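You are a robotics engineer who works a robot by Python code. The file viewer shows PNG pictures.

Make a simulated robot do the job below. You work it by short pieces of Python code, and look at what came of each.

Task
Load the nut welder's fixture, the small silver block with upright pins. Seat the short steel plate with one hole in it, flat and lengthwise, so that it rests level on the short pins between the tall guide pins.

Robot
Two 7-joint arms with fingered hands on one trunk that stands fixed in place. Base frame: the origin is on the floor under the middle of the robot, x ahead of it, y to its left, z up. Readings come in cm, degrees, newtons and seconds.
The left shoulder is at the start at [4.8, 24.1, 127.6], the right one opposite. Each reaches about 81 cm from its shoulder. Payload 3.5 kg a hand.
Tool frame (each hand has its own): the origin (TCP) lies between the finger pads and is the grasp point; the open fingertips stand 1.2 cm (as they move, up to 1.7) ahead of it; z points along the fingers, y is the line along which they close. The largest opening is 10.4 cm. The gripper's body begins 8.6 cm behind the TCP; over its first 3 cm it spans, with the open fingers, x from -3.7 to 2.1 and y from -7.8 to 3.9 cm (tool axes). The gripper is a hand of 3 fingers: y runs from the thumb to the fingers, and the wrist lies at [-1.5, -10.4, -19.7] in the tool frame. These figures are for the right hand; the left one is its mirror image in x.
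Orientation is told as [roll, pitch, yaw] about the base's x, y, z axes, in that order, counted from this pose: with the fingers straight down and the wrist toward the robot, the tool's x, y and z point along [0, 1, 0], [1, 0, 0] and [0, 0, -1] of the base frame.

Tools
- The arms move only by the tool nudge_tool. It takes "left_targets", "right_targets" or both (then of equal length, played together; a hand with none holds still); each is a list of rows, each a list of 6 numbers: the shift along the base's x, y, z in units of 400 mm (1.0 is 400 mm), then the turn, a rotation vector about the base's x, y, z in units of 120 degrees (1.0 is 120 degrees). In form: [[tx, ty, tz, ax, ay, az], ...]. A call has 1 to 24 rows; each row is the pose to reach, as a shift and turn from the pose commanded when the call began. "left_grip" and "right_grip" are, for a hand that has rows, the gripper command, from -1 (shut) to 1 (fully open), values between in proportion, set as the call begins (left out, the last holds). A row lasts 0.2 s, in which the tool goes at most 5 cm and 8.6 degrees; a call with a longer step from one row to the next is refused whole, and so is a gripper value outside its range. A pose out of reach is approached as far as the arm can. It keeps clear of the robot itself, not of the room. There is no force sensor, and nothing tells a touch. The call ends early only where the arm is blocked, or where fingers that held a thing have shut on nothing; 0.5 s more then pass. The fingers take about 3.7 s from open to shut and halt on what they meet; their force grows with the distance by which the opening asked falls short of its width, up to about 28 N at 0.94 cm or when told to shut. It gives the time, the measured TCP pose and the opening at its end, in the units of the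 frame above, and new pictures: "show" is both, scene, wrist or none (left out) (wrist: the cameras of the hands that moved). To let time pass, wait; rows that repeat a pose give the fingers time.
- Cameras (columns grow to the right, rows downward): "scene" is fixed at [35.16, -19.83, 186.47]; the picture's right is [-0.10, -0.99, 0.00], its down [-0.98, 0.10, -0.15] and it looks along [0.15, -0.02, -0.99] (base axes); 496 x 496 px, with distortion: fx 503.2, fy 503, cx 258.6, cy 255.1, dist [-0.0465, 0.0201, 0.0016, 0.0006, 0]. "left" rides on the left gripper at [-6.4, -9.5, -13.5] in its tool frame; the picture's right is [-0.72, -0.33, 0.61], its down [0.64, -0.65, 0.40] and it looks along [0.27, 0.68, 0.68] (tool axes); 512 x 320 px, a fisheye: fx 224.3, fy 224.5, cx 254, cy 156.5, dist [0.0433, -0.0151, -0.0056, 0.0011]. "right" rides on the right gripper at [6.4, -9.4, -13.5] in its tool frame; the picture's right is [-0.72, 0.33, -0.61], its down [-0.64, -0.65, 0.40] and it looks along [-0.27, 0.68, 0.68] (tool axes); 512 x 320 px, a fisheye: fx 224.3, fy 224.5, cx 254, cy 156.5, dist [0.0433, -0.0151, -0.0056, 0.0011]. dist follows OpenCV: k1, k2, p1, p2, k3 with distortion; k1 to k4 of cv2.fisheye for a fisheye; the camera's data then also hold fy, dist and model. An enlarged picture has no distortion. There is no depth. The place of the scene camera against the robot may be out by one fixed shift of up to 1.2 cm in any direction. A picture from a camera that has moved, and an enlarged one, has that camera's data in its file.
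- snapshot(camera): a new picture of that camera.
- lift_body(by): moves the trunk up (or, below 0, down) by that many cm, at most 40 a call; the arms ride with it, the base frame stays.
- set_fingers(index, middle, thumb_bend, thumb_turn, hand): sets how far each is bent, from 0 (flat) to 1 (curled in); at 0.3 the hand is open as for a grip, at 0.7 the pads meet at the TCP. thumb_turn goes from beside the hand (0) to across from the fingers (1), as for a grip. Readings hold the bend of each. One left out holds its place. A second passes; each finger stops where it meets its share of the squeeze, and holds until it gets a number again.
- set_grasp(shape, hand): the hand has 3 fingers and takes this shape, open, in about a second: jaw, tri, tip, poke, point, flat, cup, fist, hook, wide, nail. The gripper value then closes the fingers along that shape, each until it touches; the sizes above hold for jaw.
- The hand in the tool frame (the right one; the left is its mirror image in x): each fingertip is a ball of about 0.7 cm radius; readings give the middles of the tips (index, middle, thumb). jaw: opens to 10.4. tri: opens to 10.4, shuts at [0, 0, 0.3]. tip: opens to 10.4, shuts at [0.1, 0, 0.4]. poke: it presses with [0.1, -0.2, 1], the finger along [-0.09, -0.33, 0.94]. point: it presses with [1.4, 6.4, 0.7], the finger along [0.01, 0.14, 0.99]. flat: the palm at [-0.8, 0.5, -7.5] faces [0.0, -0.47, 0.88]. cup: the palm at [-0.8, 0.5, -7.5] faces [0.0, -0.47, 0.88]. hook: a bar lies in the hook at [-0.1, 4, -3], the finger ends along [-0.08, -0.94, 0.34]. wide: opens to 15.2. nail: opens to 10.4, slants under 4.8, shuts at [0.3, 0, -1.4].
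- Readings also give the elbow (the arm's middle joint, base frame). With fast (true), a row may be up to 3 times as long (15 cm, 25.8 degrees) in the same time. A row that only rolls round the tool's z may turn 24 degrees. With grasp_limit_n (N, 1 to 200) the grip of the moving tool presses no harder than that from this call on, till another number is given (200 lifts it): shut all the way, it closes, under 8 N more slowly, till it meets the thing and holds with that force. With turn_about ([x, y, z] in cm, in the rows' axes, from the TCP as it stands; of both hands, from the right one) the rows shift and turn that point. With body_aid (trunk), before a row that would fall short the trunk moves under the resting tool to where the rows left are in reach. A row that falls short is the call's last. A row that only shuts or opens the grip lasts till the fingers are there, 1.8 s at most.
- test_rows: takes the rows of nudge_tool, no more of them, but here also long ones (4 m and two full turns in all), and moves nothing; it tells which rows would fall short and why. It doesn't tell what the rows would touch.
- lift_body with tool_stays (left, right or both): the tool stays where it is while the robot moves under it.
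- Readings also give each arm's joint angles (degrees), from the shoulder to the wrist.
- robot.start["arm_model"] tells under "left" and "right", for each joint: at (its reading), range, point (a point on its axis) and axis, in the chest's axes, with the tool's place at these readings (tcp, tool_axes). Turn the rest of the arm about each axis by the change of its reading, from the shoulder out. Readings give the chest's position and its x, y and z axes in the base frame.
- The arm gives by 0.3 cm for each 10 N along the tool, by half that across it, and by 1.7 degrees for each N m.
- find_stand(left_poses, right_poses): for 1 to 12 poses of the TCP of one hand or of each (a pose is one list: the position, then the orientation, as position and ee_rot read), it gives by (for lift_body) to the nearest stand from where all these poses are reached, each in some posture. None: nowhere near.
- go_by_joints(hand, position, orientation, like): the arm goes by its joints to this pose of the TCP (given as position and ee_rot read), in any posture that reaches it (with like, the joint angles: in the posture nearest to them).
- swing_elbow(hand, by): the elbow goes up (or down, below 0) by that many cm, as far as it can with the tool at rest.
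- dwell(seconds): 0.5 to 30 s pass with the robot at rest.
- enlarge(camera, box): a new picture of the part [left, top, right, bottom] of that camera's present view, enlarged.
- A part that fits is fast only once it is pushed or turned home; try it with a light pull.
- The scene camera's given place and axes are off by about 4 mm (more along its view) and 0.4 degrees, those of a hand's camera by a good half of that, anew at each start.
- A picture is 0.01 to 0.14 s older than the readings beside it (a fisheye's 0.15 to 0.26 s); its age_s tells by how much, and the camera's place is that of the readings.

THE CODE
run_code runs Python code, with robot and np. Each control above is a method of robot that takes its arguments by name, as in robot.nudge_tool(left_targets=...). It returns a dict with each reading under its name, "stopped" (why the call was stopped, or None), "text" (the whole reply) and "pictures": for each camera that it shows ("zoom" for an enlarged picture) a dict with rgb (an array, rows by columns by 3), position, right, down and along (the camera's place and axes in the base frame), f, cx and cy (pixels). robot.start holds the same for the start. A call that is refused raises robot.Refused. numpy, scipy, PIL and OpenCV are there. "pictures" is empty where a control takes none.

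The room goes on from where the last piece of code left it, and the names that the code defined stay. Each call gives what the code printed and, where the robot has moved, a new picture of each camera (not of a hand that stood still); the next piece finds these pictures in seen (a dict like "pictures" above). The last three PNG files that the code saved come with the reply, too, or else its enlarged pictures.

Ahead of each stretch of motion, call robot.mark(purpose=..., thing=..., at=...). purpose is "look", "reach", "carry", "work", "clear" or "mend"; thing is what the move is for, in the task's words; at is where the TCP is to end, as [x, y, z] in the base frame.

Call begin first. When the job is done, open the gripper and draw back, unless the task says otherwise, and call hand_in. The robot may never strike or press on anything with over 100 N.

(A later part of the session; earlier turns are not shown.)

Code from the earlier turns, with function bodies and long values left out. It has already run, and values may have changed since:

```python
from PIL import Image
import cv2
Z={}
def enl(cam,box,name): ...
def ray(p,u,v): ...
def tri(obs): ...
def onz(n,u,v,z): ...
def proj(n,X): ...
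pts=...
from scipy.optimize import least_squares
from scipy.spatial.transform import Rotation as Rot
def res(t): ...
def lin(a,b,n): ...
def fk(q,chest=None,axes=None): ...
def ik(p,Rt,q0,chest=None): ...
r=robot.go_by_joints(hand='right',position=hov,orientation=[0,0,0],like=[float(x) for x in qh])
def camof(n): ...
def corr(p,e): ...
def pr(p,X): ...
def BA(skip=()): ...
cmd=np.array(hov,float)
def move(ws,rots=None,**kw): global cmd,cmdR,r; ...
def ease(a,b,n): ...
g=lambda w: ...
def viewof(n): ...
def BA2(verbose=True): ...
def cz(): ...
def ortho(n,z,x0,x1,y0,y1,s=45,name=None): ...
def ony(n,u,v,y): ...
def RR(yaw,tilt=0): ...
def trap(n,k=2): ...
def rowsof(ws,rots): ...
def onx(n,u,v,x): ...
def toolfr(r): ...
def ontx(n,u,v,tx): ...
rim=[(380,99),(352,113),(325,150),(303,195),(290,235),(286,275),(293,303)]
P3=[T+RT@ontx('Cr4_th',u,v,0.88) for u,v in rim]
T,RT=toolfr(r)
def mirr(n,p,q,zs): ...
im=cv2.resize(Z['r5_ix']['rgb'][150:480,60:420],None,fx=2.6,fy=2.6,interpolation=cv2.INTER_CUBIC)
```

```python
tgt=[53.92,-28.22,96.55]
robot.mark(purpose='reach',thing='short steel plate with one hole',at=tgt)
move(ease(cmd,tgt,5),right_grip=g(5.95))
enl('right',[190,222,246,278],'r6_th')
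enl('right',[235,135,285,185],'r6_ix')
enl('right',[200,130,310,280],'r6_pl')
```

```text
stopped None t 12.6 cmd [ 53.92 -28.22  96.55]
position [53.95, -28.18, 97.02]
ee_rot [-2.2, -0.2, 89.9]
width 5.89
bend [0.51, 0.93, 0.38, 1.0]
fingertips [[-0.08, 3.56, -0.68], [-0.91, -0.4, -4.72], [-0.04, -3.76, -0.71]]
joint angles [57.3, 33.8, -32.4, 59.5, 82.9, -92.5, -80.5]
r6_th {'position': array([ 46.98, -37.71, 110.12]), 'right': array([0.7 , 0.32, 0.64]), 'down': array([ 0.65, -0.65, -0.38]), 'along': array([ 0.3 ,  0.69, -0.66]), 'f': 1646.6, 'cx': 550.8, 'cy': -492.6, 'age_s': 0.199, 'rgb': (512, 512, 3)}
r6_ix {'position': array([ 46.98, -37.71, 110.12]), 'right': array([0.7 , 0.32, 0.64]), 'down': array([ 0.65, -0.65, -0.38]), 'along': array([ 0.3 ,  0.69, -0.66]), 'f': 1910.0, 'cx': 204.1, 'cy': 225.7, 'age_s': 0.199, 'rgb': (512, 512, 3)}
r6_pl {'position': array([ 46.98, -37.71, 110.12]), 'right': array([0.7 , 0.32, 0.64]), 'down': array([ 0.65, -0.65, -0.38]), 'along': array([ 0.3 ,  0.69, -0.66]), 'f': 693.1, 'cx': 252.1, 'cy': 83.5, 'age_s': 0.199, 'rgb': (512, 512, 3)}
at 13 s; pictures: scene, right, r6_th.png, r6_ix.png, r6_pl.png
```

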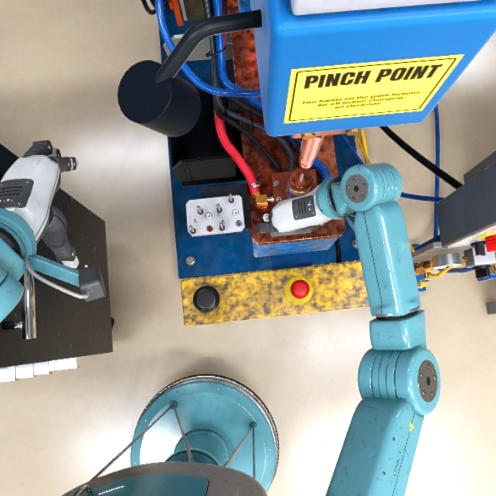

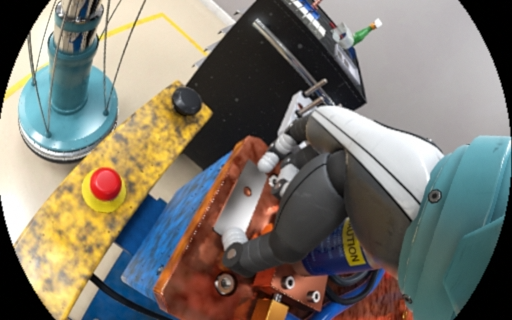

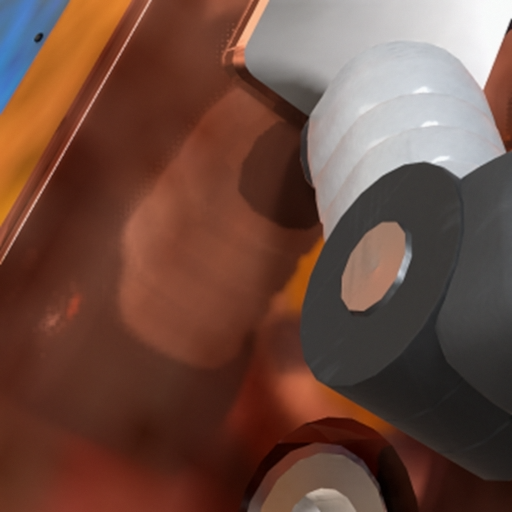

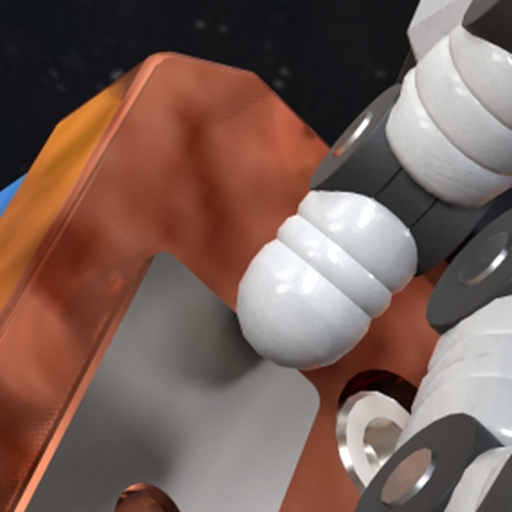

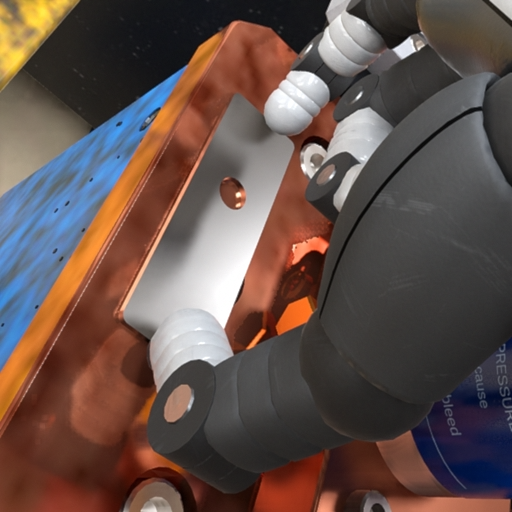

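```python
s=robot.snapshot(camera='right')
enl('left',[428,130,464,166],'l6_ix')
add={'hole':('r6_pl',233,192.5),'pl_farleft':('r6_ix',324,393),'pl_nearleft':('r6_ix',160,245),'pl_nearright':('r6_th',238,69)}
for k,o in add.items(): pts[k].append(o)
add={'hole':('r5_pl',223,201.5),'pl_farleft':('r5_ix',297,413),'pl_nearleft':('r5_ix',134,270),'pl_nearright':('r5_th',215,83)}
for k,o in add.items(): pts[k].append(o)
E,V,X=BA2();cz();T,RT=toolfr(r);zs=X['hole'][2]-.15
print(mirr('Cr6_th',(301,150),(241,165),zs))
for t in r['right_fingertips']:print(T+RT@t)
im=cv2.resize(Z['r6_th']['rgb'][20:270,180:430],None,fx=3.6,fy=3.6,interpolation=cv2.INTER_CUBIC)
Image.fromarray(np.clip((im.astype(float)-20)*2.0,0,255).astype(np.uint8)).save('c1.png')
im=cv2.resize(Z['r6_ix']['rgb'][200:450,130:380],None,fx=3.6,fy=3.6,interpolation=cv2.INTER_CUBIC)
Image.fromarray(np.clip((im.astype(float)-30)*1.8,0,255).astype(np.uint8)).save('c2.png')
```

```text
l6_ix {'position': array([ 42.3 ,  -6.13, 144.17]), 'right': array([-0.32, -0.72, -0.61]), 'down': array([-0.65,  0.64, -0.41]), 'along': array([ 0.68,  0.27, -0.68]), 'f': 1437.8, 'cx': -1370.6, 'cy': 332.5, 'age_s': 0.216, 'rgb': (512, 512, 3)}
rms 0.5881471702882423
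[[ 0.13 -0.28 -0.62  0.51  0.29  0.12]
 [ 0.1   0.02  0.03 -0.04  0.02 -0.05]
 [-0.06  0.01 -0.24  0.07 -0.09  0.19]]
{'r': array([ 0.01, -0.01,  0.01,  0.07,  0.02, -0.01]), 'r1': array([-0.05, -0.1 , -0.  ,  0.1 , -0.06, -0.03]), 'r2': array([ 0.06,  0.04, -0.07, -0.02, -0.01,  0.05]), 'r3': array([-0.13,  0.02,  0.02, -0.1 , -0.01,  0.2 ]), 'r5': array([-0.02, -0.03,  0.04,  0.02, -0.05, -0.  ]), 'r6': array([ 0.07,  0.05, -0.04, -0.02,  0.05, -0.04])}
hole [ 53.89 -27.44  96.69] [0.07 0.07 0.19]
pl_farleft [ 55.12 -24.53  96.69] [0.07 0.08 0.2 ]
pl_nearleft [ 52.62 -24.55  96.68] [0.07 0.08 0.19]
pl_nearright [ 52.66 -31.97  96.68] [0.07 0.07 0.2 ]
pl_farright [ 55.13 -31.97  96.69] [0.08 0.08 0.2 ]
boltL [ 56.39 -24.15  96.29] [0.08 0.08 0.2 ]
boltR [ 55.49 -34.75  96.31] [0.09 0.08 0.22]
T1 [ 54.82 -10.68 102.24] [0.08 0.09 0.2 ]
T2 [ 58.18 -12.28 102.23] [0.09 0.09 0.2 ]
T3 [ 58.17 -15.73 102.23] [0.08 0.08 0.2 ]
T4 [ 54.8  -15.87 102.25] [0.08 0.08 0.2 ]
T5 [ 59.71 -18.03 102.24] [0.08 0.08 0.2 ]
S1 [ 56.42 -11.27 100.28] [0.09 0.09 0.21]
S2 [ 57.24 -15.44 100.28] [0.08 0.09 0.2 ]
S3 [ 55.73 -16.19 100.29] [0.08 0.08 0.2 ]
red [ 54.95 -13.65  98.43] [0.08 0.09 0.21]
w1 [ 57.37 -13.63  98.44] [0.09 0.09 0.22]
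w2 [ 57.4  -18.55  98.47] [0.08 0.08 0.21]
g [ 55.33 -18.94  98.48] [0.08 0.08 0.21]
(array([ 53.39, -32.39,  97.06]), np.float64(0.51), np.float64(0.0))
[ 54.01 -24.62  97.71]
[ 54.68 -28.6  101.77]
[ 53.96 -31.94  97.72]
at 13 s; pictures: l6_ix.png, c1.png, c2.png
```

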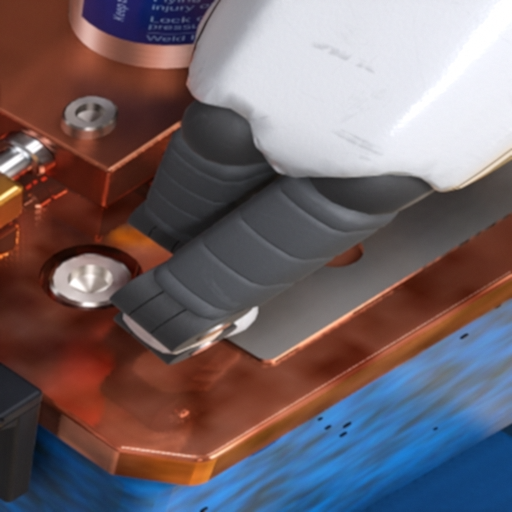

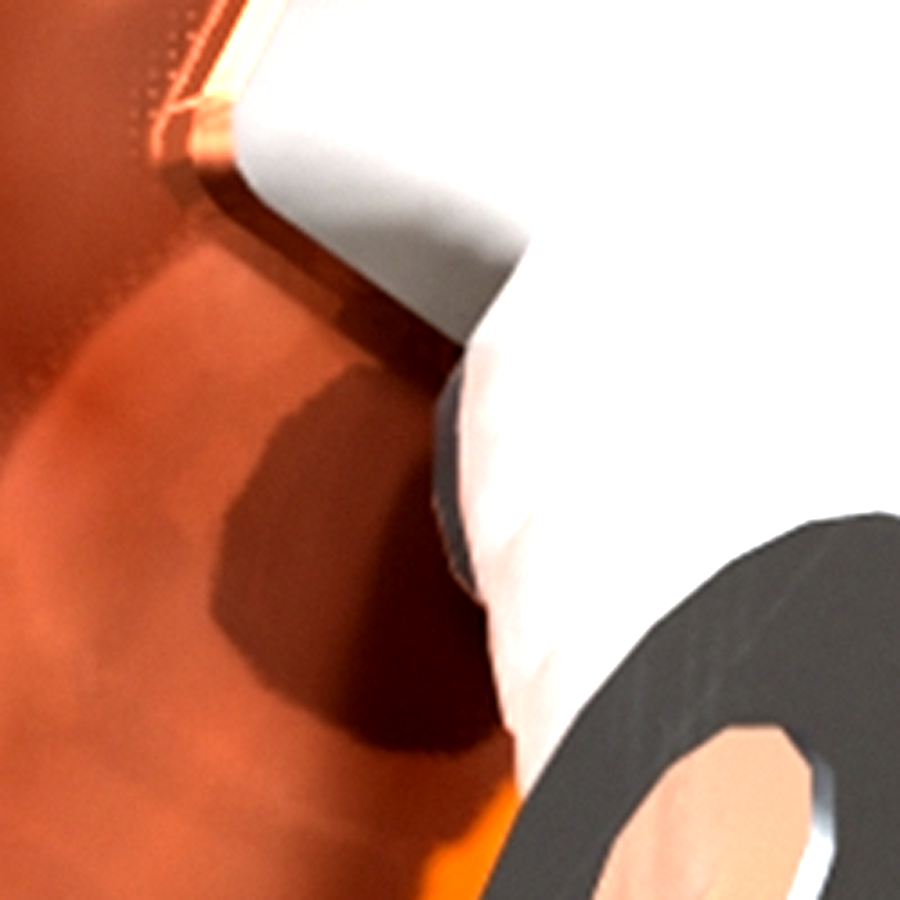

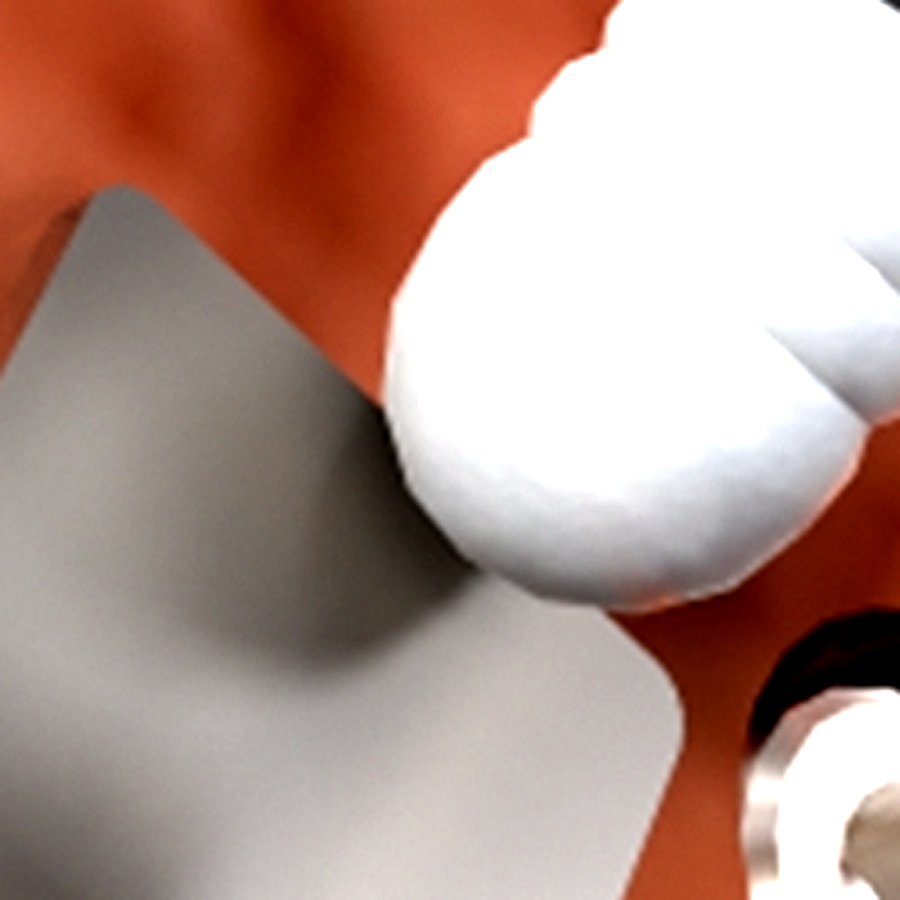

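```python
tgt=[53.88,-28.22,96.8]
robot.mark(purpose='reach',thing='short steel plate with one hole',at=tgt)
move([[53.9,-28.22,97.1],[53.88,-28.22,97.3],[53.88,-28.22,97.3],[53.88,-28.22,97.05],tgt],right_grip=g(6.4))
enl('right',[190,222,246,278],'r7_th')
enl('right',[235,135,285,185],'r7_ix')
enl('right',[200,130,310,280],'r7_pl')
```

```text
stopped None t 13.9 cmd [ 53.88 -28.22  96.8 ]
position [53.91, -28.03, 97.14]
ee_rot [-2.2, 0.0, 89.9]
width 6.38
bend [0.48, 0.93, 0.39, 1.0]
fingertips [[0.03, 4.0, -0.14], [-0.91, -0.4, -4.72], [-0.06, -4.02, -0.27]]
joint angles [57.3, 33.9, -32.3, 60.0, 82.8, -92.7, -80.2]
r7_th {'position': array([ 47.02, -37.62, 110.4 ]), 'right': array([0.7 , 0.32, 0.64]), 'down': array([ 0.65, -0.65, -0.38]), 'along': array([ 0.3 ,  0.68, -0.67]), 'f': 1646.6, 'cx': 550.8, 'cy': -492.6, 'age_s': 0.198, 'rgb': (512, 512, 3)}
r7_ix {'position': array([ 47.02, -37.62, 110.4 ]), 'right': array([0.7 , 0.32, 0.64]), 'down': array([ 0.65, -0.65, -0.38]), 'along': array([ 0.3 ,  0.68, -0.67]), 'f': 1910.0, 'cx': 204.1, 'cy': 225.7, 'age_s': 0.198, 'rgb': (512, 512, 3)}
r7_pl {'position': array([ 47.02, -37.62, 110.4 ]), 'right': array([0.7 , 0.32, 0.64]), 'down': array([ 0.65, -0.65, -0.38]), 'along': array([ 0.3 ,  0.68, -0.67]), 'f': 693.1, 'cx': 252.1, 'cy': 83.5, 'age_s': 0.198, 'rgb': (512, 512, 3)}
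at 14 s; pictures: scene, right, r7_th.png, r7_ix.png, r7_pl.png
```

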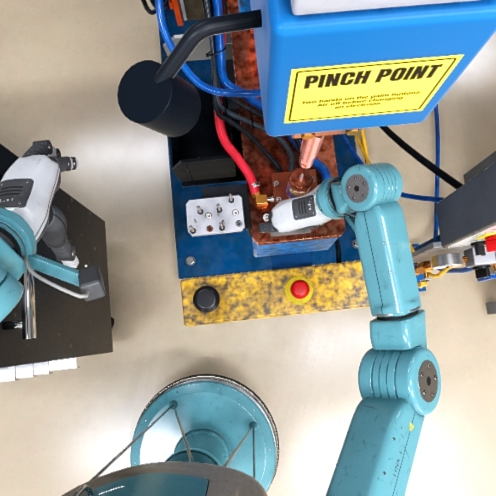

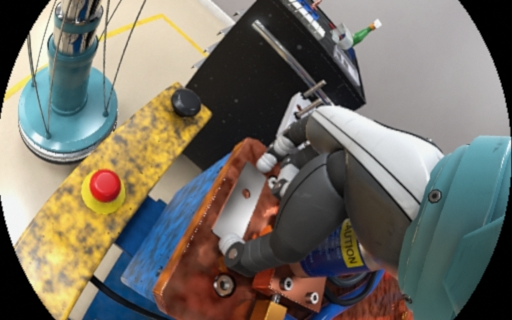

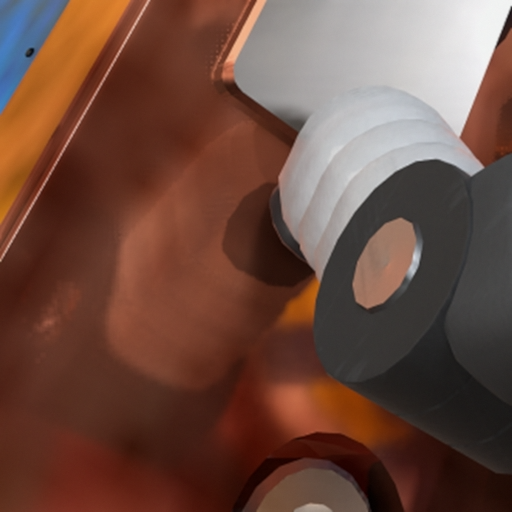

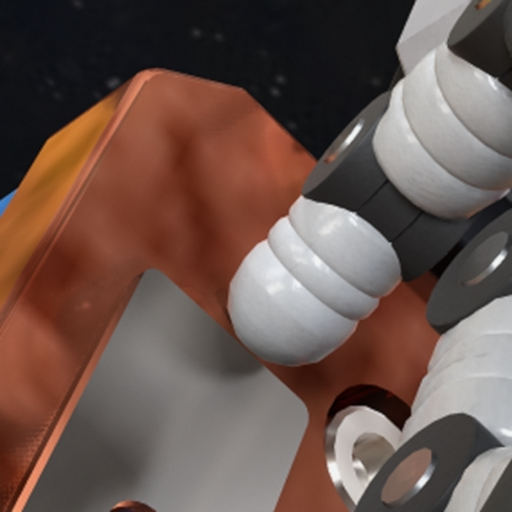

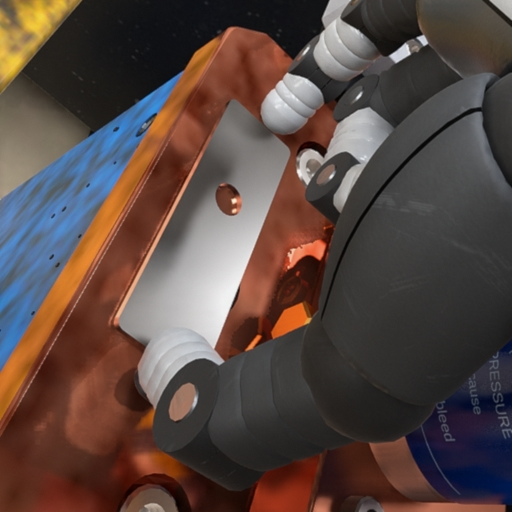

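```python
tgt=[53.88,-28.25,96.5]
robot.mark(purpose='reach',thing='short steel plate with one hole',at=tgt)
move([tgt]*4,right_grip=g(4.6),grasp_limit_n=6)
enl('right',[190,222,246,278],'r8_th')
enl('right',[235,135,285,185],'r8_ix')
enl('right',[200,130,310,280],'r8_pl')
```

```text
stopped None t 15.2 cmd [ 53.88 -28.25  96.5 ]
position [53.9, -28.28, 96.72]
ee_rot [-2.1, 0.2, 89.8]
width 5.84
bend [0.5, 0.97, 0.38, 1.0]
fingertips [[-0.14, 3.86, -0.64], [-0.88, -0.35, -5.41], [-0.05, -3.86, -0.61]]
joint angles [57.1, 33.8, -32.4, 59.8, 82.6, -92.4, -80.4]
r8_th {'position': array([ 46.95, -37.78, 110.08]), 'right': array([0.7 , 0.33, 0.64]), 'down': array([ 0.65, -0.66, -0.38]), 'along': array([ 0.3 ,  0.68, -0.67]), 'f': 1646.6, 'cx': 550.8, 'cy': -492.6, 'age_s': 0.197, 'rgb': (512, 512, 3)}
r8_ix {'position': array([ 46.95, -37.78, 110.08]), 'right': array([0.7 , 0.33, 0.64]), 'down': array([ 0.65, -0.66, -0.38]), 'along': array([ 0.3 ,  0.68, -0.67]), 'f': 1910.0, 'cx': 204.1, 'cy': 225.7, 'age_s': 0.197, 'rgb': (512, 512, 3)}
r8_pl {'position': array([ 46.95, -37.78, 110.08]), 'right': array([0.7 , 0.33, 0.64]), 'down': array([ 0.65, -0.66, -0.38]), 'along': array([ 0.3 ,  0.68, -0.67]), 'f': 693.1, 'cx': 252.1, 'cy': 83.5, 'age_s': 0.197, 'rgb': (512, 512, 3)}
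at 15 s; pictures: scene, right, r8_th.png, r8_ix.png, r8_pl.png
```

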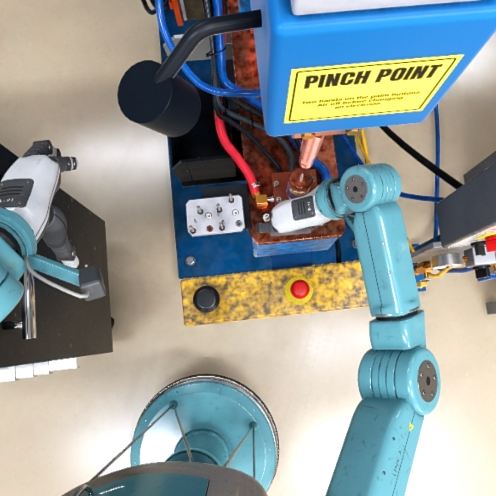

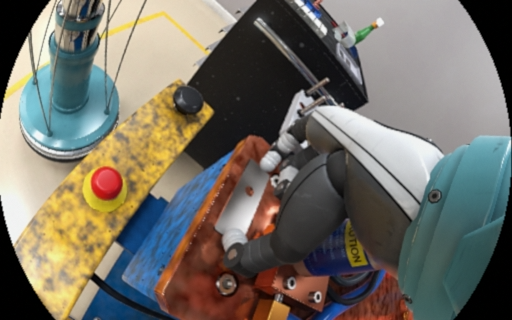

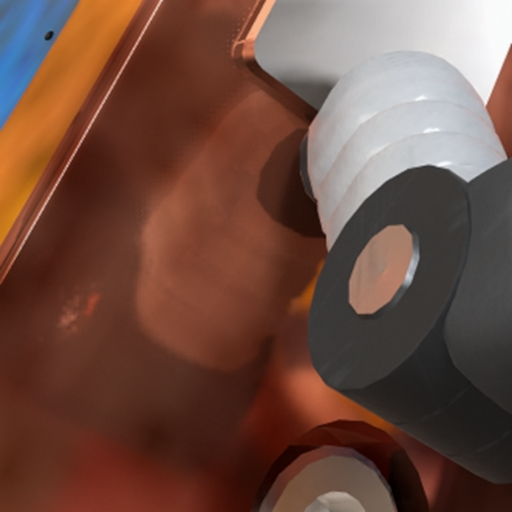

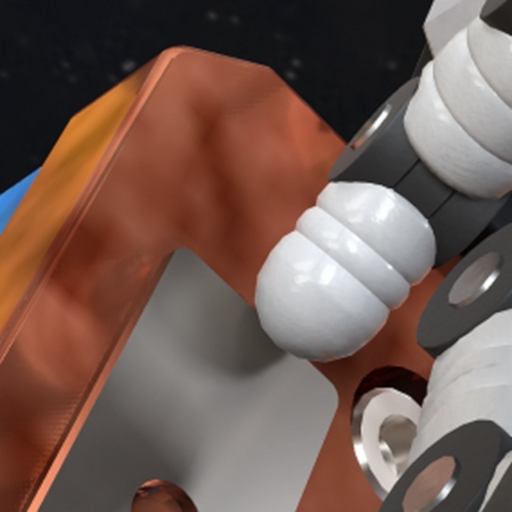

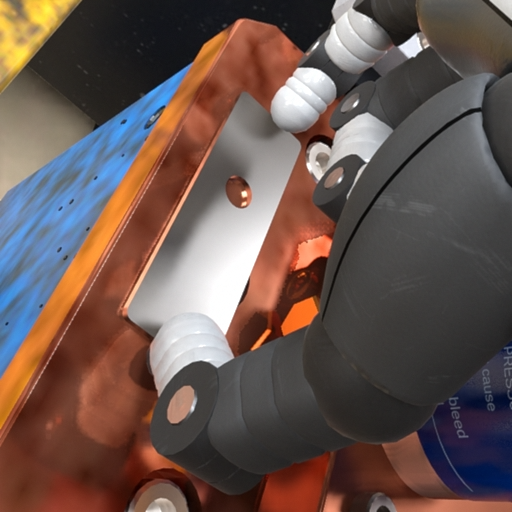

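```python
tgt=[53.88,-28.25,97.7]
robot.mark(purpose='carry',thing='short steel plate with one hole',at=tgt)
move(ease(cmd,tgt,4))
enl('right',[190,222,246,278],'r9_th')
enl('right',[198,150,288,250],'r9_pl')
enl('left',[435,118,485,168],'l9_pl')
```

```text
stopped stopped in row 4 (right hand): the held thing left the tool; the commanded pose is now the measured one t 16.6 cmd [ 53.88 -28.25  97.7 ]
position [53.85, -28.33, 97.81]
ee_rot [-1.9, 0.1, 89.9]
width 5.03
bend [0.59, 0.93, 0.38, 1.0]
fingertips [[0.1, 3.1, -1.2], [-0.9, -0.43, -4.77], [-0.01, -3.21, -1.36]]
joint angles [57.7, 34.2, -32.1, 60.8, 82.9, -93.5, -79.3]
r9_th {'position': array([ 46.99, -37.74, 111.03]), 'right': array([0.7 , 0.33, 0.64]), 'down': array([ 0.65, -0.66, -0.38]), 'along': array([ 0.29,  0.68, -0.67]), 'f': 1646.6, 'cx': 550.8, 'cy': -492.6, 'age_s': 0.21, 'rgb': (512, 512, 3)}
r9_pl {'position': array([ 46.99, -37.74, 111.03]), 'right': array([0.7 , 0.33, 0.64]), 'down': array([ 0.65, -0.66, -0.38]), 'along': array([ 0.29,  0.68, -0.67]), 'f': 1072.4, 'cx': 313.6, 'cy': 31.3, 'age_s': 0.21, 'rgb': (512, 512, 3)}
l9_pl {'position': array([ 42.37,  -6.18, 144.06]), 'right': array([-0.33, -0.72, -0.61]), 'down': array([-0.65,  0.64, -0.4 ]), 'along': array([ 0.68,  0.27, -0.68]), 'f': 863.2, 'cx': -874.1, 'cy': 337.4, 'age_s': 0.193, 'rgb': (512, 512, 3)}
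at 17 s; pictures: scene, right, r9_th.png, r9_pl.png, l9_pl.png
```

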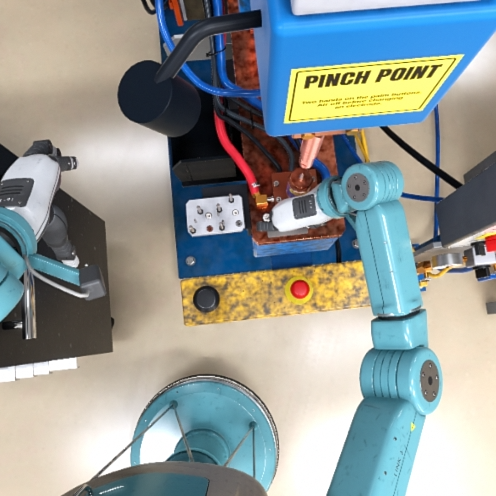

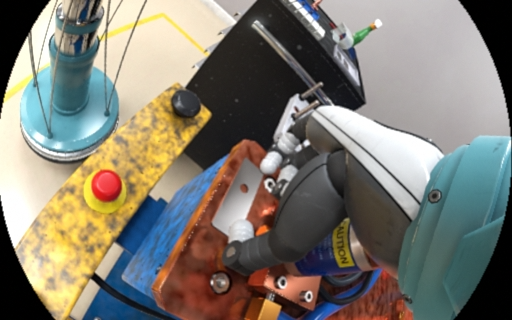

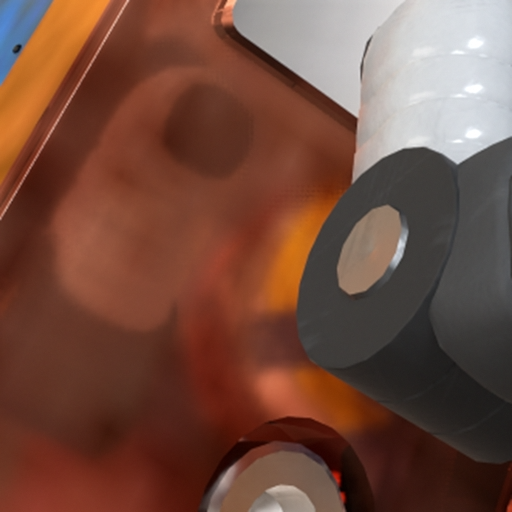

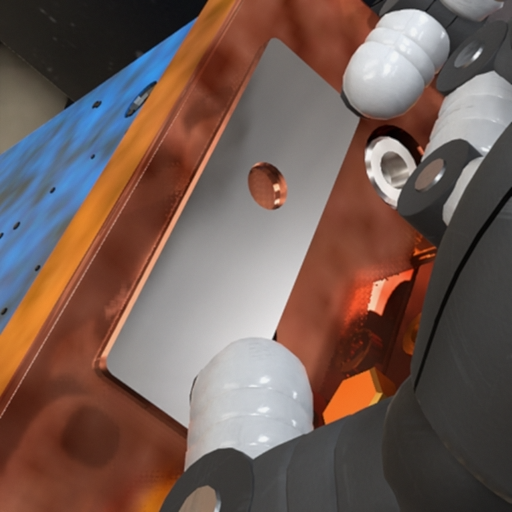

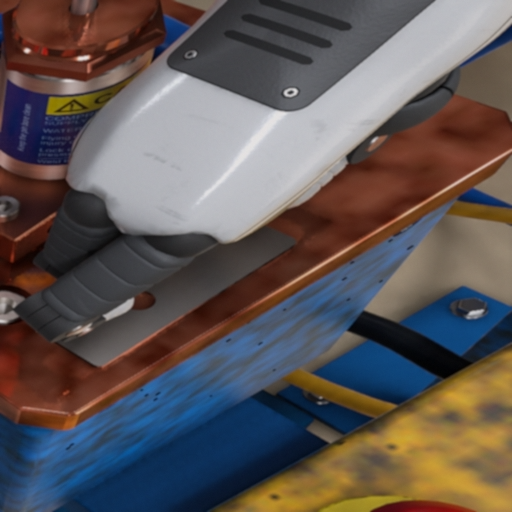

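```python
cz();zt=X['hole'][2]
print([onz('Cr9_pl',u,v,zt) for u,v in [(268,186),(274,34),(102,362)]])
print([onz('Cl9_pl',u,v,zt) for u,v in [(104,368),(301,243)]])
print('bracket FR',tri([('Cl_fix',381,197),('Cr_fix',337,398)]),tri([('Cl_fix',381,197),('Cs_fix',460,318)]),tri([('Cl4_ix',42,393),('Cs_fix',460,318)]))
for k,o in {'elbowFR':[('Cs_pl',103,117),('Cl_fix',369,83),('Cr_pl',283,88)],
 'blkTL':[('Cs_pl',149,133),('Cr1_pl',243,68),('Cr2_pl',228,91),('Cl_fix',420,69)],'blkBL':[('Cr1_pl',205,101),('Cr2_pl',183,126),('Cl_fix',418,88)]}.items():print(k,*tri(o))
zs=zt-.15
print([onz('Cr2_pl',u,v,zs) for u,v in [(0,305),(195,448)]],[onz('Cr3_pl2',u,v,zs) for u,v in [(0,420),(225,15)]])
print([onz('Cr4_ix',u,v,zs) for u,v in [(130,88),(222,100)]],[onz('Cl4_ix',u,v,zs) for u,v in [(120,450),(208,457)]])
enl('left',[412,135,452,175],'l9_elb')
enl('scene',[235,180,295,240],'s9_elb')
```

```text
[array([ 53.7 , -26.92,  96.69]), array([ 52.44, -24.03,  96.69]), array([ 52.47, -31.35,  96.69])]
[array([ 52.25, -24.12,  96.69]), array([ 52.35, -31.4 ,  96.69])]
bracket FR (array([ 54.34, -21.02,  96.71]), [0.36, 0.36]) (array([ 54.65, -21.08,  96.99]), [0.03, 0.03]) (array([ 54.66, -21.08,  96.97]), [0.02, 0.02])
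elbowFR [ 58.45 -24.37  97.9 ] [0.07, 0.02, 0.05]
blkTL [ 57.68 -25.77  98.35] [0.08, 0.06, 0.07, 0.12]
blkBL [ 57.6  -25.8   96.57] [0.03, 0.06, 0.07]
[array([ 51.6 , -24.73,  96.54]), array([ 51.62, -29.46,  96.54])] [array([ 51.72, -32.58,  96.54]), array([ 51.61, -24.81,  96.54])]
[array([ 51.66, -22.24,  96.54]), array([ 52.74, -21.28,  96.54])] [array([ 52.77, -21.15,  96.54]), array([ 51.69, -22.12,  96.54])]
l9_elb {'position': array([ 42.37,  -6.18, 144.06]), 'right': array([-0.33, -0.72, -0.61]), 'down': array([-0.65,  0.64, -0.4 ]), 'along': array([ 0.68,  0.27, -0.68]), 'f': 1482.4, 'cx': -1230.8, 'cy': 269.2, 'age_s': 0.193, 'rgb': (512, 512, 3)}
s9_elb {'position': array([ 35.16, -19.83, 186.47]), 'right': array([-0.1 , -0.99,  0.  ]), 'down': array([-0.98,  0.1 , -0.15]), 'along': array([ 0.15, -0.02, -0.99]), 'f': 4147.2, 'cx': 195.1, 'cy': 620.5, 'age_s': 0.098, 'rgb': (496, 496, 3)}
at 17 s; pictures: l9_elb.png, s9_elb.png
```

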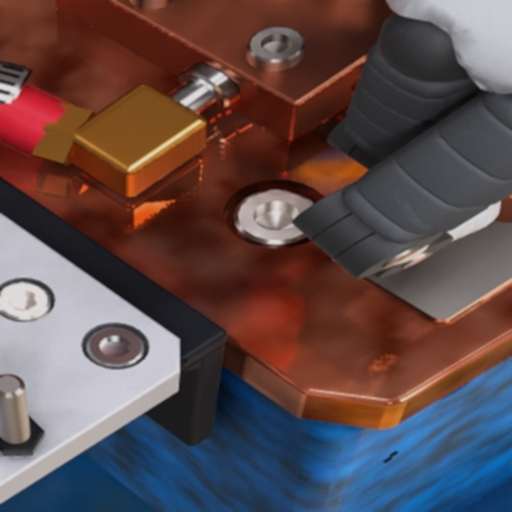

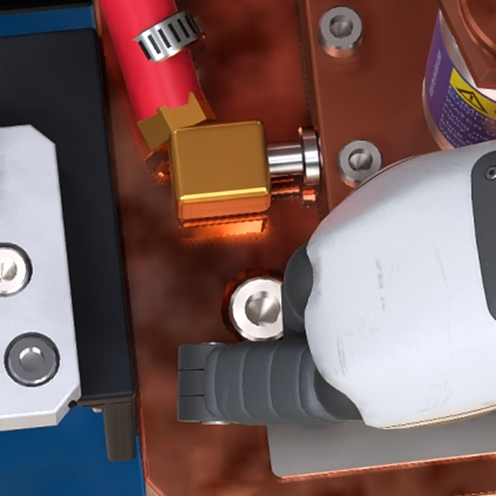

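```python
cz();print(onz('Cs9_elb',272,480,zt))
tgt=[53.66,-27.75,96.45]
robot.mark(purpose='mend',thing='short steel plate with one hole',at=tgt)
move([[53.8,-28.05,97.7],[53.7,-27.85,97.65],[53.66,-27.75,97.55],[53.66,-27.75,97.4],[53.66,-27.75,97.1],[53.66,-27.75,96.8]],right_grip=g(6.4))
enl('right',[200,130,310,280],'r10_pl')
if r['stopped'] is None and r['right_fingertips'][0][1]-r['right_fingertips'][2][1]>7.85:
    move([tgt]*3,right_grip=g(5.2),grasp_limit_n=4)
    enl('right',[200,130,310,280],'r11_pl')
    enl('right',[190,222,246,278],'r11_th')
```

```text
[ 52.45 -23.95  96.69]
stopped None t 18.1 cmd [ 53.66 -27.75  96.8 ]
position [53.63, -27.77, 97.18]
ee_rot [-2.2, -0.1, 89.9]
width 6.33
bend [0.48, 0.93, 0.38, 1.0]
fingertips [[0.0, 3.9, -0.28], [-0.87, -0.45, -4.66], [0.04, -4.0, -0.28]]
joint angles [56.4, 34.1, -32.1, 61.9, 82.7, -92.5, -79.0]
r10_pl {'position': array([ 46.63, -37.28, 110.48]), 'right': array([0.7 , 0.32, 0.64]), 'down': array([ 0.65, -0.65, -0.38]), 'along': array([ 0.3 ,  0.68, -0.67]), 'f': 693.1, 'cx': 252.1, 'cy': 83.5, 'age_s': 0.209, 'rgb': (512, 512, 3)}
stopped None t 19.1 cmd [ 53.66 -27.75  96.45]
position [53.59, -27.67, 96.86]
ee_rot [-2.3, 0.2, 90.0]
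width 6.08
bend [0.49, 0.96, 0.38, 1.0]
fingertips [[0.03, 3.79, -0.37], [-0.87, -0.35, -5.07], [-0.11, -3.69, -0.56]]
joint angles [56.4, 33.9, -32.2, 61.8, 82.5, -92.3, -79.0]
r11_pl {'position': array([ 46.74, -37.18, 110.3 ]), 'right': array([0.7 , 0.33, 0.64]), 'down': array([ 0.65, -0.66, -0.38]), 'along': array([ 0.3 ,  0.68, -0.67]), 'f': 693.1, 'cx': 252.1, 'cy': 83.5, 'age_s': 0.195, 'rgb': (512, 512, 3)}
r11_th {'position': array([ 46.74, -37.18, 110.3 ]), 'right': array([0.7 , 0.33, 0.64]), 'down': array([ 0.65, -0.66, -0.38]), 'along': array([ 0.3 ,  0.68, -0.67]), 'f': 1646.6, 'cx': 550.8, 'cy': -492.6, 'age_s': 0.195, 'rgb': (512, 512, 3)}
at 19 s; pictures: scene, right, r10_pl.png, r11_pl.png, r11_th.png
```

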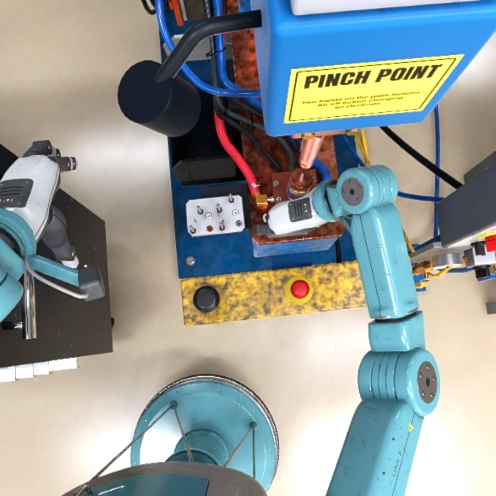

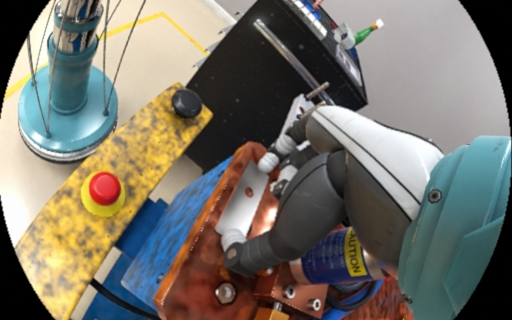

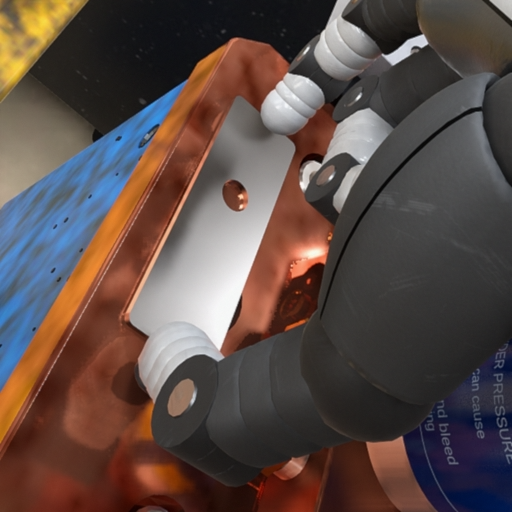

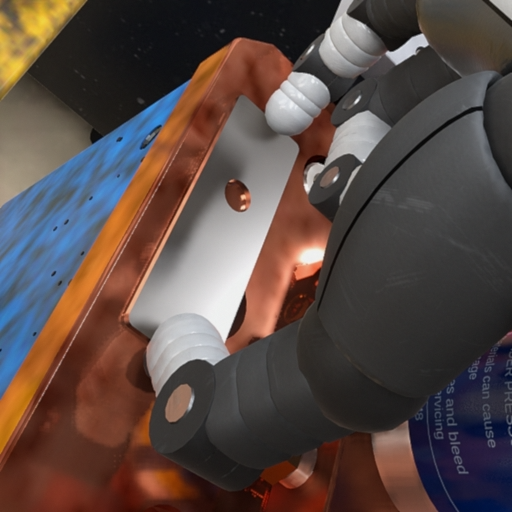

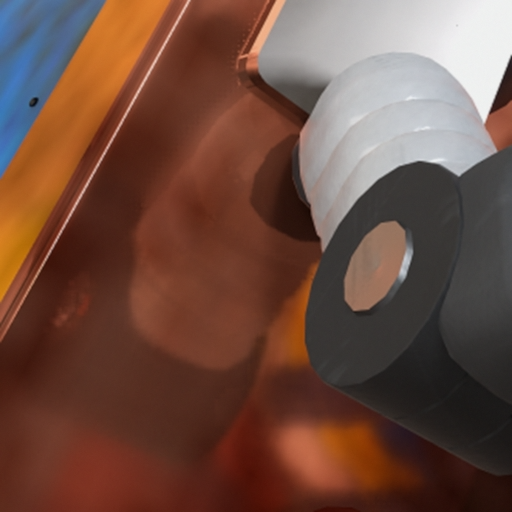

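```python
def RY(yaw,roll): return Rot.from_euler('z',yaw-90,degrees=True)*RR(90,roll)
tgt=np.array([53.3,-25.2,96.55])
robot.mark(purpose='carry',thing='short steel plate with one hole',at=[float(x) for x in tgt])
S=trap(8);c0=cmd.copy();c0[2]=96.55
move([c0+(tgt-c0)*s for s in S],[RY(90+8*s,2+1.5*s) for s in S])
enl('right',[200,130,310,280],'r12_pl')
enl('left',[425,122,475,172],'l12_pl')
enl('scene',[230,180,312,262],'s12_pl')
```

```text
stopped None t 21.1 cmd [ 53.3  -25.2   96.55]
position [53.43, -25.3, 97.01]
ee_rot [-3.8, 0.5, 97.9]
width 6.09
bend [0.52, 0.98, 0.38, 1.0]
fingertips [[-0.01, 3.59, -0.62], [-0.89, -0.33, -5.51], [0.07, -3.92, -0.54]]
joint angles [57.3, 31.5, -33.9, 62.3, 82.5, -94.3, -83.7]
r12_pl {'position': array([ 47.4 , -35.67, 110.13]), 'right': array([0.63, 0.42, 0.66]), 'down': array([ 0.75, -0.56, -0.36]), 'along': array([ 0.22,  0.72, -0.66]), 'f': 693.1, 'cx': 252.1, 'cy': 83.5, 'age_s': 0.193, 'rgb': (512, 512, 3)}
l12_pl {'position': array([ 42.36,  -6.07, 144.2 ]), 'right': array([-0.33, -0.72, -0.61]), 'down': array([-0.65,  0.64, -0.4 ]), 'along': array([ 0.68,  0.27, -0.68]), 'f': 974.5, 'cx': -905.9, 'cy': 317.1, 'age_s': 0.209, 'rgb': (512, 512, 3)}
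s12_pl {'position': array([ 35.16, -19.83, 186.47]), 'right': array([-0.1 , -0.99,  0.  ]), 'down': array([-0.98,  0.1 , -0.15]), 'along': array([ 0.15, -0.02, -0.99]), 'f': 3036.2, 'cx': 172.9, 'cy': 454.2, 'age_s': 0.081, 'rgb': (496, 496, 3)}
at 21 s; pictures: scene, right, r12_pl.png, l12_pl.png, s12_pl.png
```

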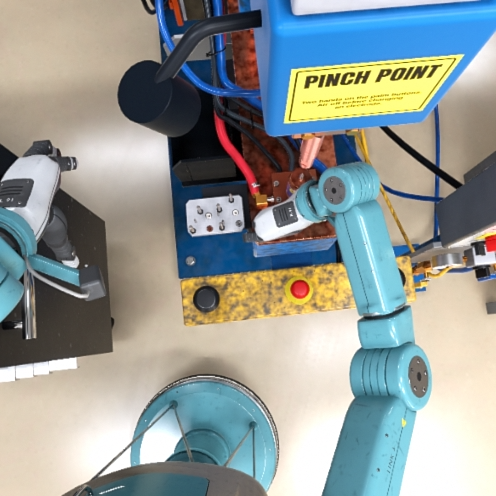

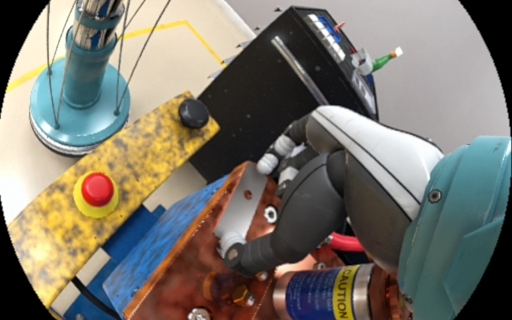

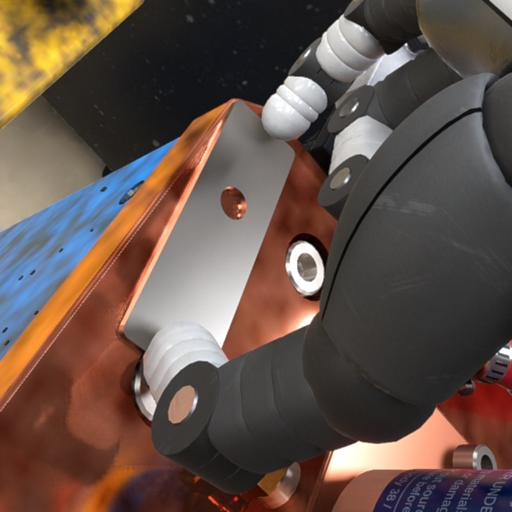

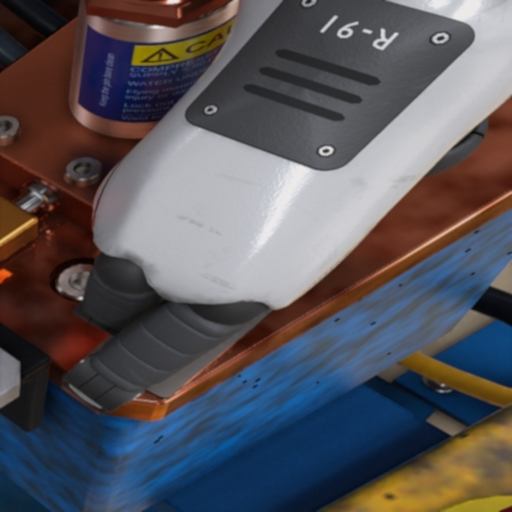

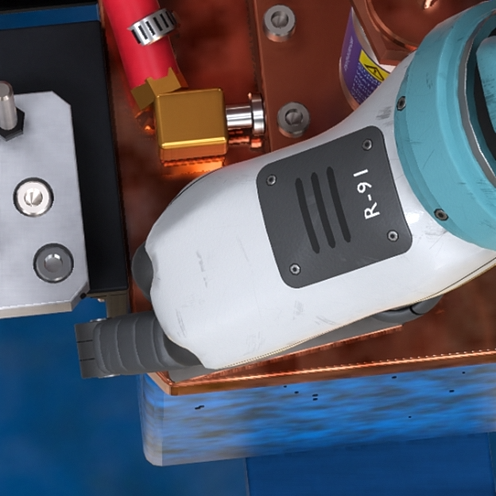

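```python
cz()
q=[onz('Cr12_pl',u,v,zt) for u,v in [(234,202.5),(238,98),(298,152),(122,332)]];print(q)
print('bolt',onz('Cr12_pl',305,268,X['boltL'][2])-X['boltL'],'edge',[onz('Cr12_pl',u,v,zs) for u,v in [(0,411),(195,157)]])
d=q[1]-q[3];print(np.degrees(np.arctan2(-d[0],d[1])),(q[2]+q[3])/2)
print([onz('Cs12_pl',u,v,zt) for u,v in [(172,382),(404,324)]],[onz('Cs12_pl',u,v,zs) for u,v in [(172,386),(480,350)]],[onz('Cs12_pl',u,v,97.9) for u,v in [(163,146),(224,143)]])
```

```text
[array([ 53.26, -24.73,  96.69]), array([ 51.6 , -22.07,  96.69]), array([ 54.12, -21.62,  96.69]), array([ 52.7 , -29.38,  96.69])]
bolt [-0.01  0.1   0.  ] edge [array([ 51.64, -32.02,  96.54]), array([ 51.69, -24.57,  96.54])]
8.535309349611985 [ 53.41 -25.5   96.69]
[array([ 51.69, -22.12,  96.69]), array([ 52.73, -29.32,  96.69])] [array([ 51.59, -22.11,  96.54]), array([ 51.71, -31.54,  96.54])] [array([ 58.71, -22.59,  97.9 ]), array([ 58.61, -24.44,  97.9 ])]
at 21 s; pictures: none, as the robot has not moved
```

```python
tgt=np.array([53.42,-25.58,97.1])
robot.mark(purpose='reach',thing='short steel plate with one hole',at=[float(x) for x in tgt])
move([cmd+[0,0,0.15],cmd+[0,0,0.6],cmd+[0,0,1.3]],right_grip=g(6.5))
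if r['stopped'] is None:
    S=trap(13);c0=cmd.copy()
    ws=[c0+(tgt-c0)*[s,s,s**4] for s in S]
    move(ws,[RY(98+(8.4-98)*s,3.5*(1-s)) for s in S],right_grip=g(3.25),grasp_limit_n=10)
    enl('right',[200,130,300,240],'r13_pl')
    enl('left',[425,122,475,172],'l13_pl')
    enl('scene',[240,185,300,245],'s13_pl')
```

```text
stopped None t 22.2 cmd [ 53.3  -25.2   97.85]
position [53.44, -25.34, 98.01]
ee_rot [-3.5, 0.5, 97.8]
width 6.5
bend [0.48, 0.95, 0.4, 1.0]
fingertips [[0.06, 3.85, -0.1], [-0.94, -0.26, -5.07], [-0.11, -4.06, -0.2]]
joint angles [57.9, 31.9, -33.5, 63.2, 82.9, -95.5, -82.4]
stopped None t 25.2 cmd [ 53.42 -25.58  97.1 ]
position [53.4, -25.76, 97.16]
ee_rot [-0.1, 0.1, 8.0]
width 3.27
bend [0.7, 0.93, 0.5, 1.0]
fingertips [[0.2, 2.32, -1.41], [-0.89, -0.45, -4.64], [0.23, -2.38, -1.48]]
joint angles [35.5, 35.8, -25.8, 104.1, 33.3, -80.0, 22.2]
r13_pl {'position': array([ 43.25, -20.64, 110.64]), 'right': array([ 0.42, -0.67,  0.61]), 'down': array([-0.56, -0.73, -0.4 ]), 'along': array([ 0.71, -0.17, -0.68]), 'f': 992.6, 'cx': 275.2, 'cy': 119.7, 'age_s': 0.19, 'rgb': (512, 512, 3)}
l13_pl {'position': array([ 42.34,  -6.17, 144.16]), 'right': array([-0.33, -0.72, -0.61]), 'down': array([-0.65,  0.64, -0.4 ]), 'along': array([ 0.68,  0.27, -0.68]), 'f': 974.5, 'cx': -905.9, 'cy': 317.1, 'age_s': 0.206, 'rgb': (512, 512, 3)}
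s13_pl {'position': array([ 35.16, -19.83, 186.47]), 'right': array([-0.1 , -0.99,  0.  ]), 'down': array([-0.98,  0.1 , -0.15]), 'along': array([ 0.15, -0.02, -0.99]), 'f': 4147.2, 'cx': 153.6, 'cy': 578.9, 'age_s': 0.111, 'rgb': (496, 496, 3)}
at 25 s; pictures: scene, right, r13_pl.png, l13_pl.png, s13_pl.png
```

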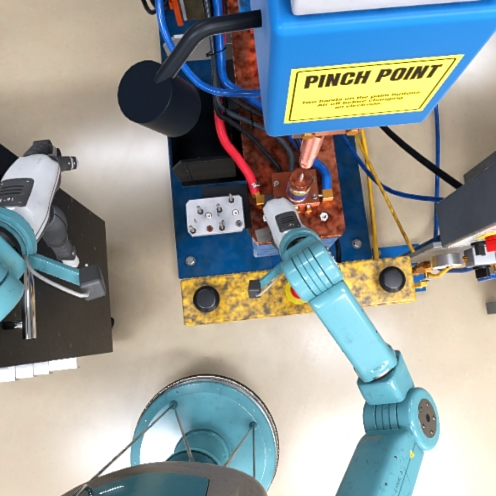

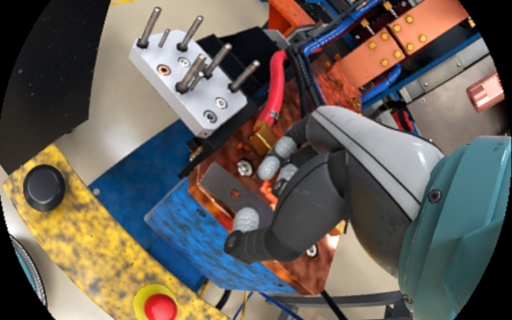

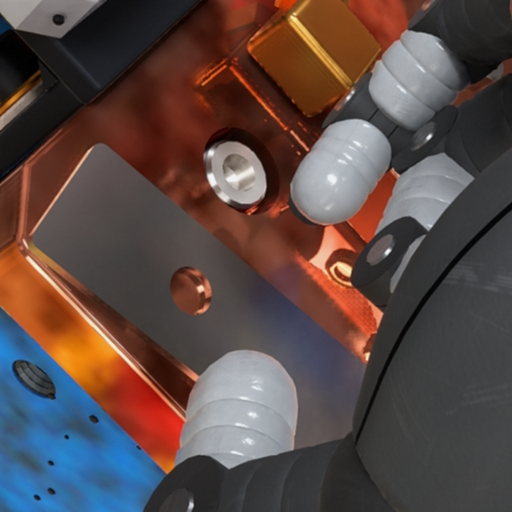

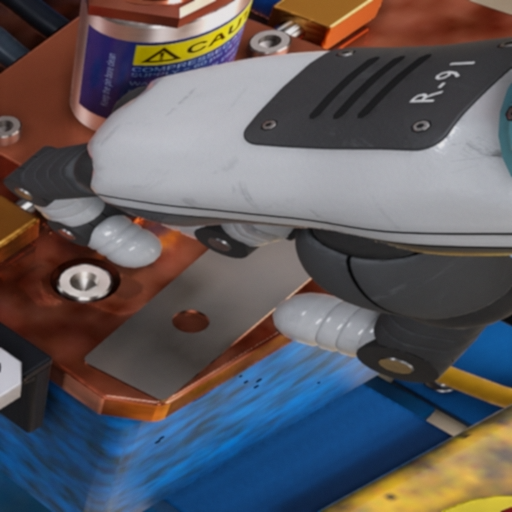

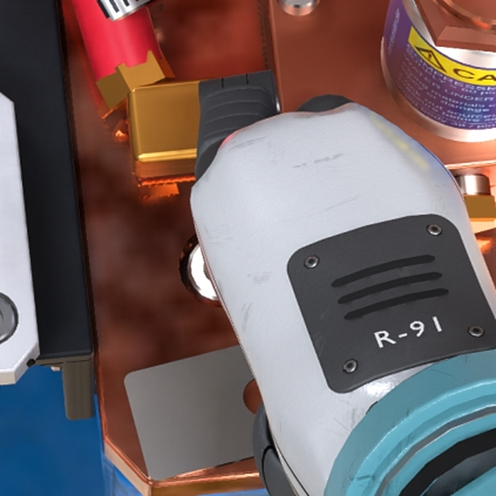

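```python
cz()
def align(n,obs):
    p0=Z[n]
    def f(e):
        p=corr(p0,e);return np.r_[np.concatenate([(pr(p,Xk)-[u,v])/1.0 for Xk,u,v in obs]),e/([.08]*3+[.12]*3)]
    s=least_squares(f,np.zeros(6),loss='soft_l1');print(n,s.x,np.round(s.fun[:-6],1))
    for m in list(Z):
        if m.startswith('C') and viewof(m)==viewof(n):Z[m]=corr(Z[m],s.x)
brk=np.array([54.65,-21.08,96.98])
align('Cl13_pl',[(X['boltL'],85,283),(brk,52,358)])
align('Cr13_pl',[(X['boltL'],236,173),(brk,86,99)])
T,RT=toolfr(r);Q={}
for k,o in {'hole':[('Cl13_pl',191,320),('Cr13_pl',191,290.5)],'FL':[('Cl13_pl',82,360),('Cr13_pl',99,139),('Cs13_pl',122,372)],'NL':[('Cl13_pl',163,401),('Cr13_pl',27,241),('Cs13_pl',150,482)],
 'DIP':[('Cl13_pl',67,233),('Cr13_pl',346,98)],'midDIP':[('Cl13_pl',220,244),('Cr13_pl',381,249)],'iball':[('Cl13_pl',137,247),('Cr13_pl',326,189)],'tball':[('Cl13_pl',305,316),('Cr13_pl',247,397)],'IP':[('Cl13_pl',396,366),('Cr13_pl',176,506)],
 'elbowFR':[('Cl13_pl',40,221),('Cr13_pl',341,93)],'elbowFRb':[('Cl13_pl',39,237),('Cr13_pl',311,118)]}.items():
    x,e=tri(o);Q[k]=x;print(k,x,'tool',RT.T@(x-T),e)
print([ (onz('Cs13_pl',u,v,101.0)) for u,v in [(198,81),(273,71)]],onz('Cs13_pl',274,90,98.35))
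```

```text
Cl13_pl [-0.03 -0.03  0.03  0.04 -0.13 -0.04] [ 0.  -0.1 -0.2 -0.1]
Cr13_pl [ 0.07 -0.08  0.03  0.01  0.01  0.06] [-3.4  2.   8.2 -3. ]
hole [ 53.32 -24.72  96.81] tool [1.04 0.07 0.35] [0.03, 0.03]
FL [ 54.14 -21.68  96.84] tool [3.94 1.3  0.31] [0.05, 0.02, 0.04]
NL [ 51.64 -22.01  96.89] tool [ 3.96 -1.22  0.27] [0.01, 0.04, 0.05]
DIP [ 57.35 -24.3   99.  ] tool [ 0.89  4.11 -1.85] [0.04, 0.04]
midDIP [ 53.96 -25.84 100.29] tool [-0.17  0.53 -3.13] [0.01, 0.01]
iball [ 55.77 -25.19  98.55] tool [ 0.23  2.43 -1.39] [0.04, 0.04]
tball [ 51.25 -25.82  98.77] tool [ 0.24 -2.14 -1.61] [0.03, 0.03]
IP [ 48.75 -25.36  99.74] tool [ 1.04 -4.55 -2.58] [0.08, 0.08]
elbowFR [ 58.58 -24.53  98.  ] tool [ 0.5   5.3  -0.85] [0.02, 0.02]
elbowFRb [ 58.5  -24.53  96.95] tool [0.51 5.22 0.2 ] [0.08, 0.08]
[array([ 59.45, -23.92, 101.  ]), array([ 59.51, -25.54, 101.  ])] [ 59.82 -25.68  98.35]
at 25 s; pictures: none, as the robot has not moved
```

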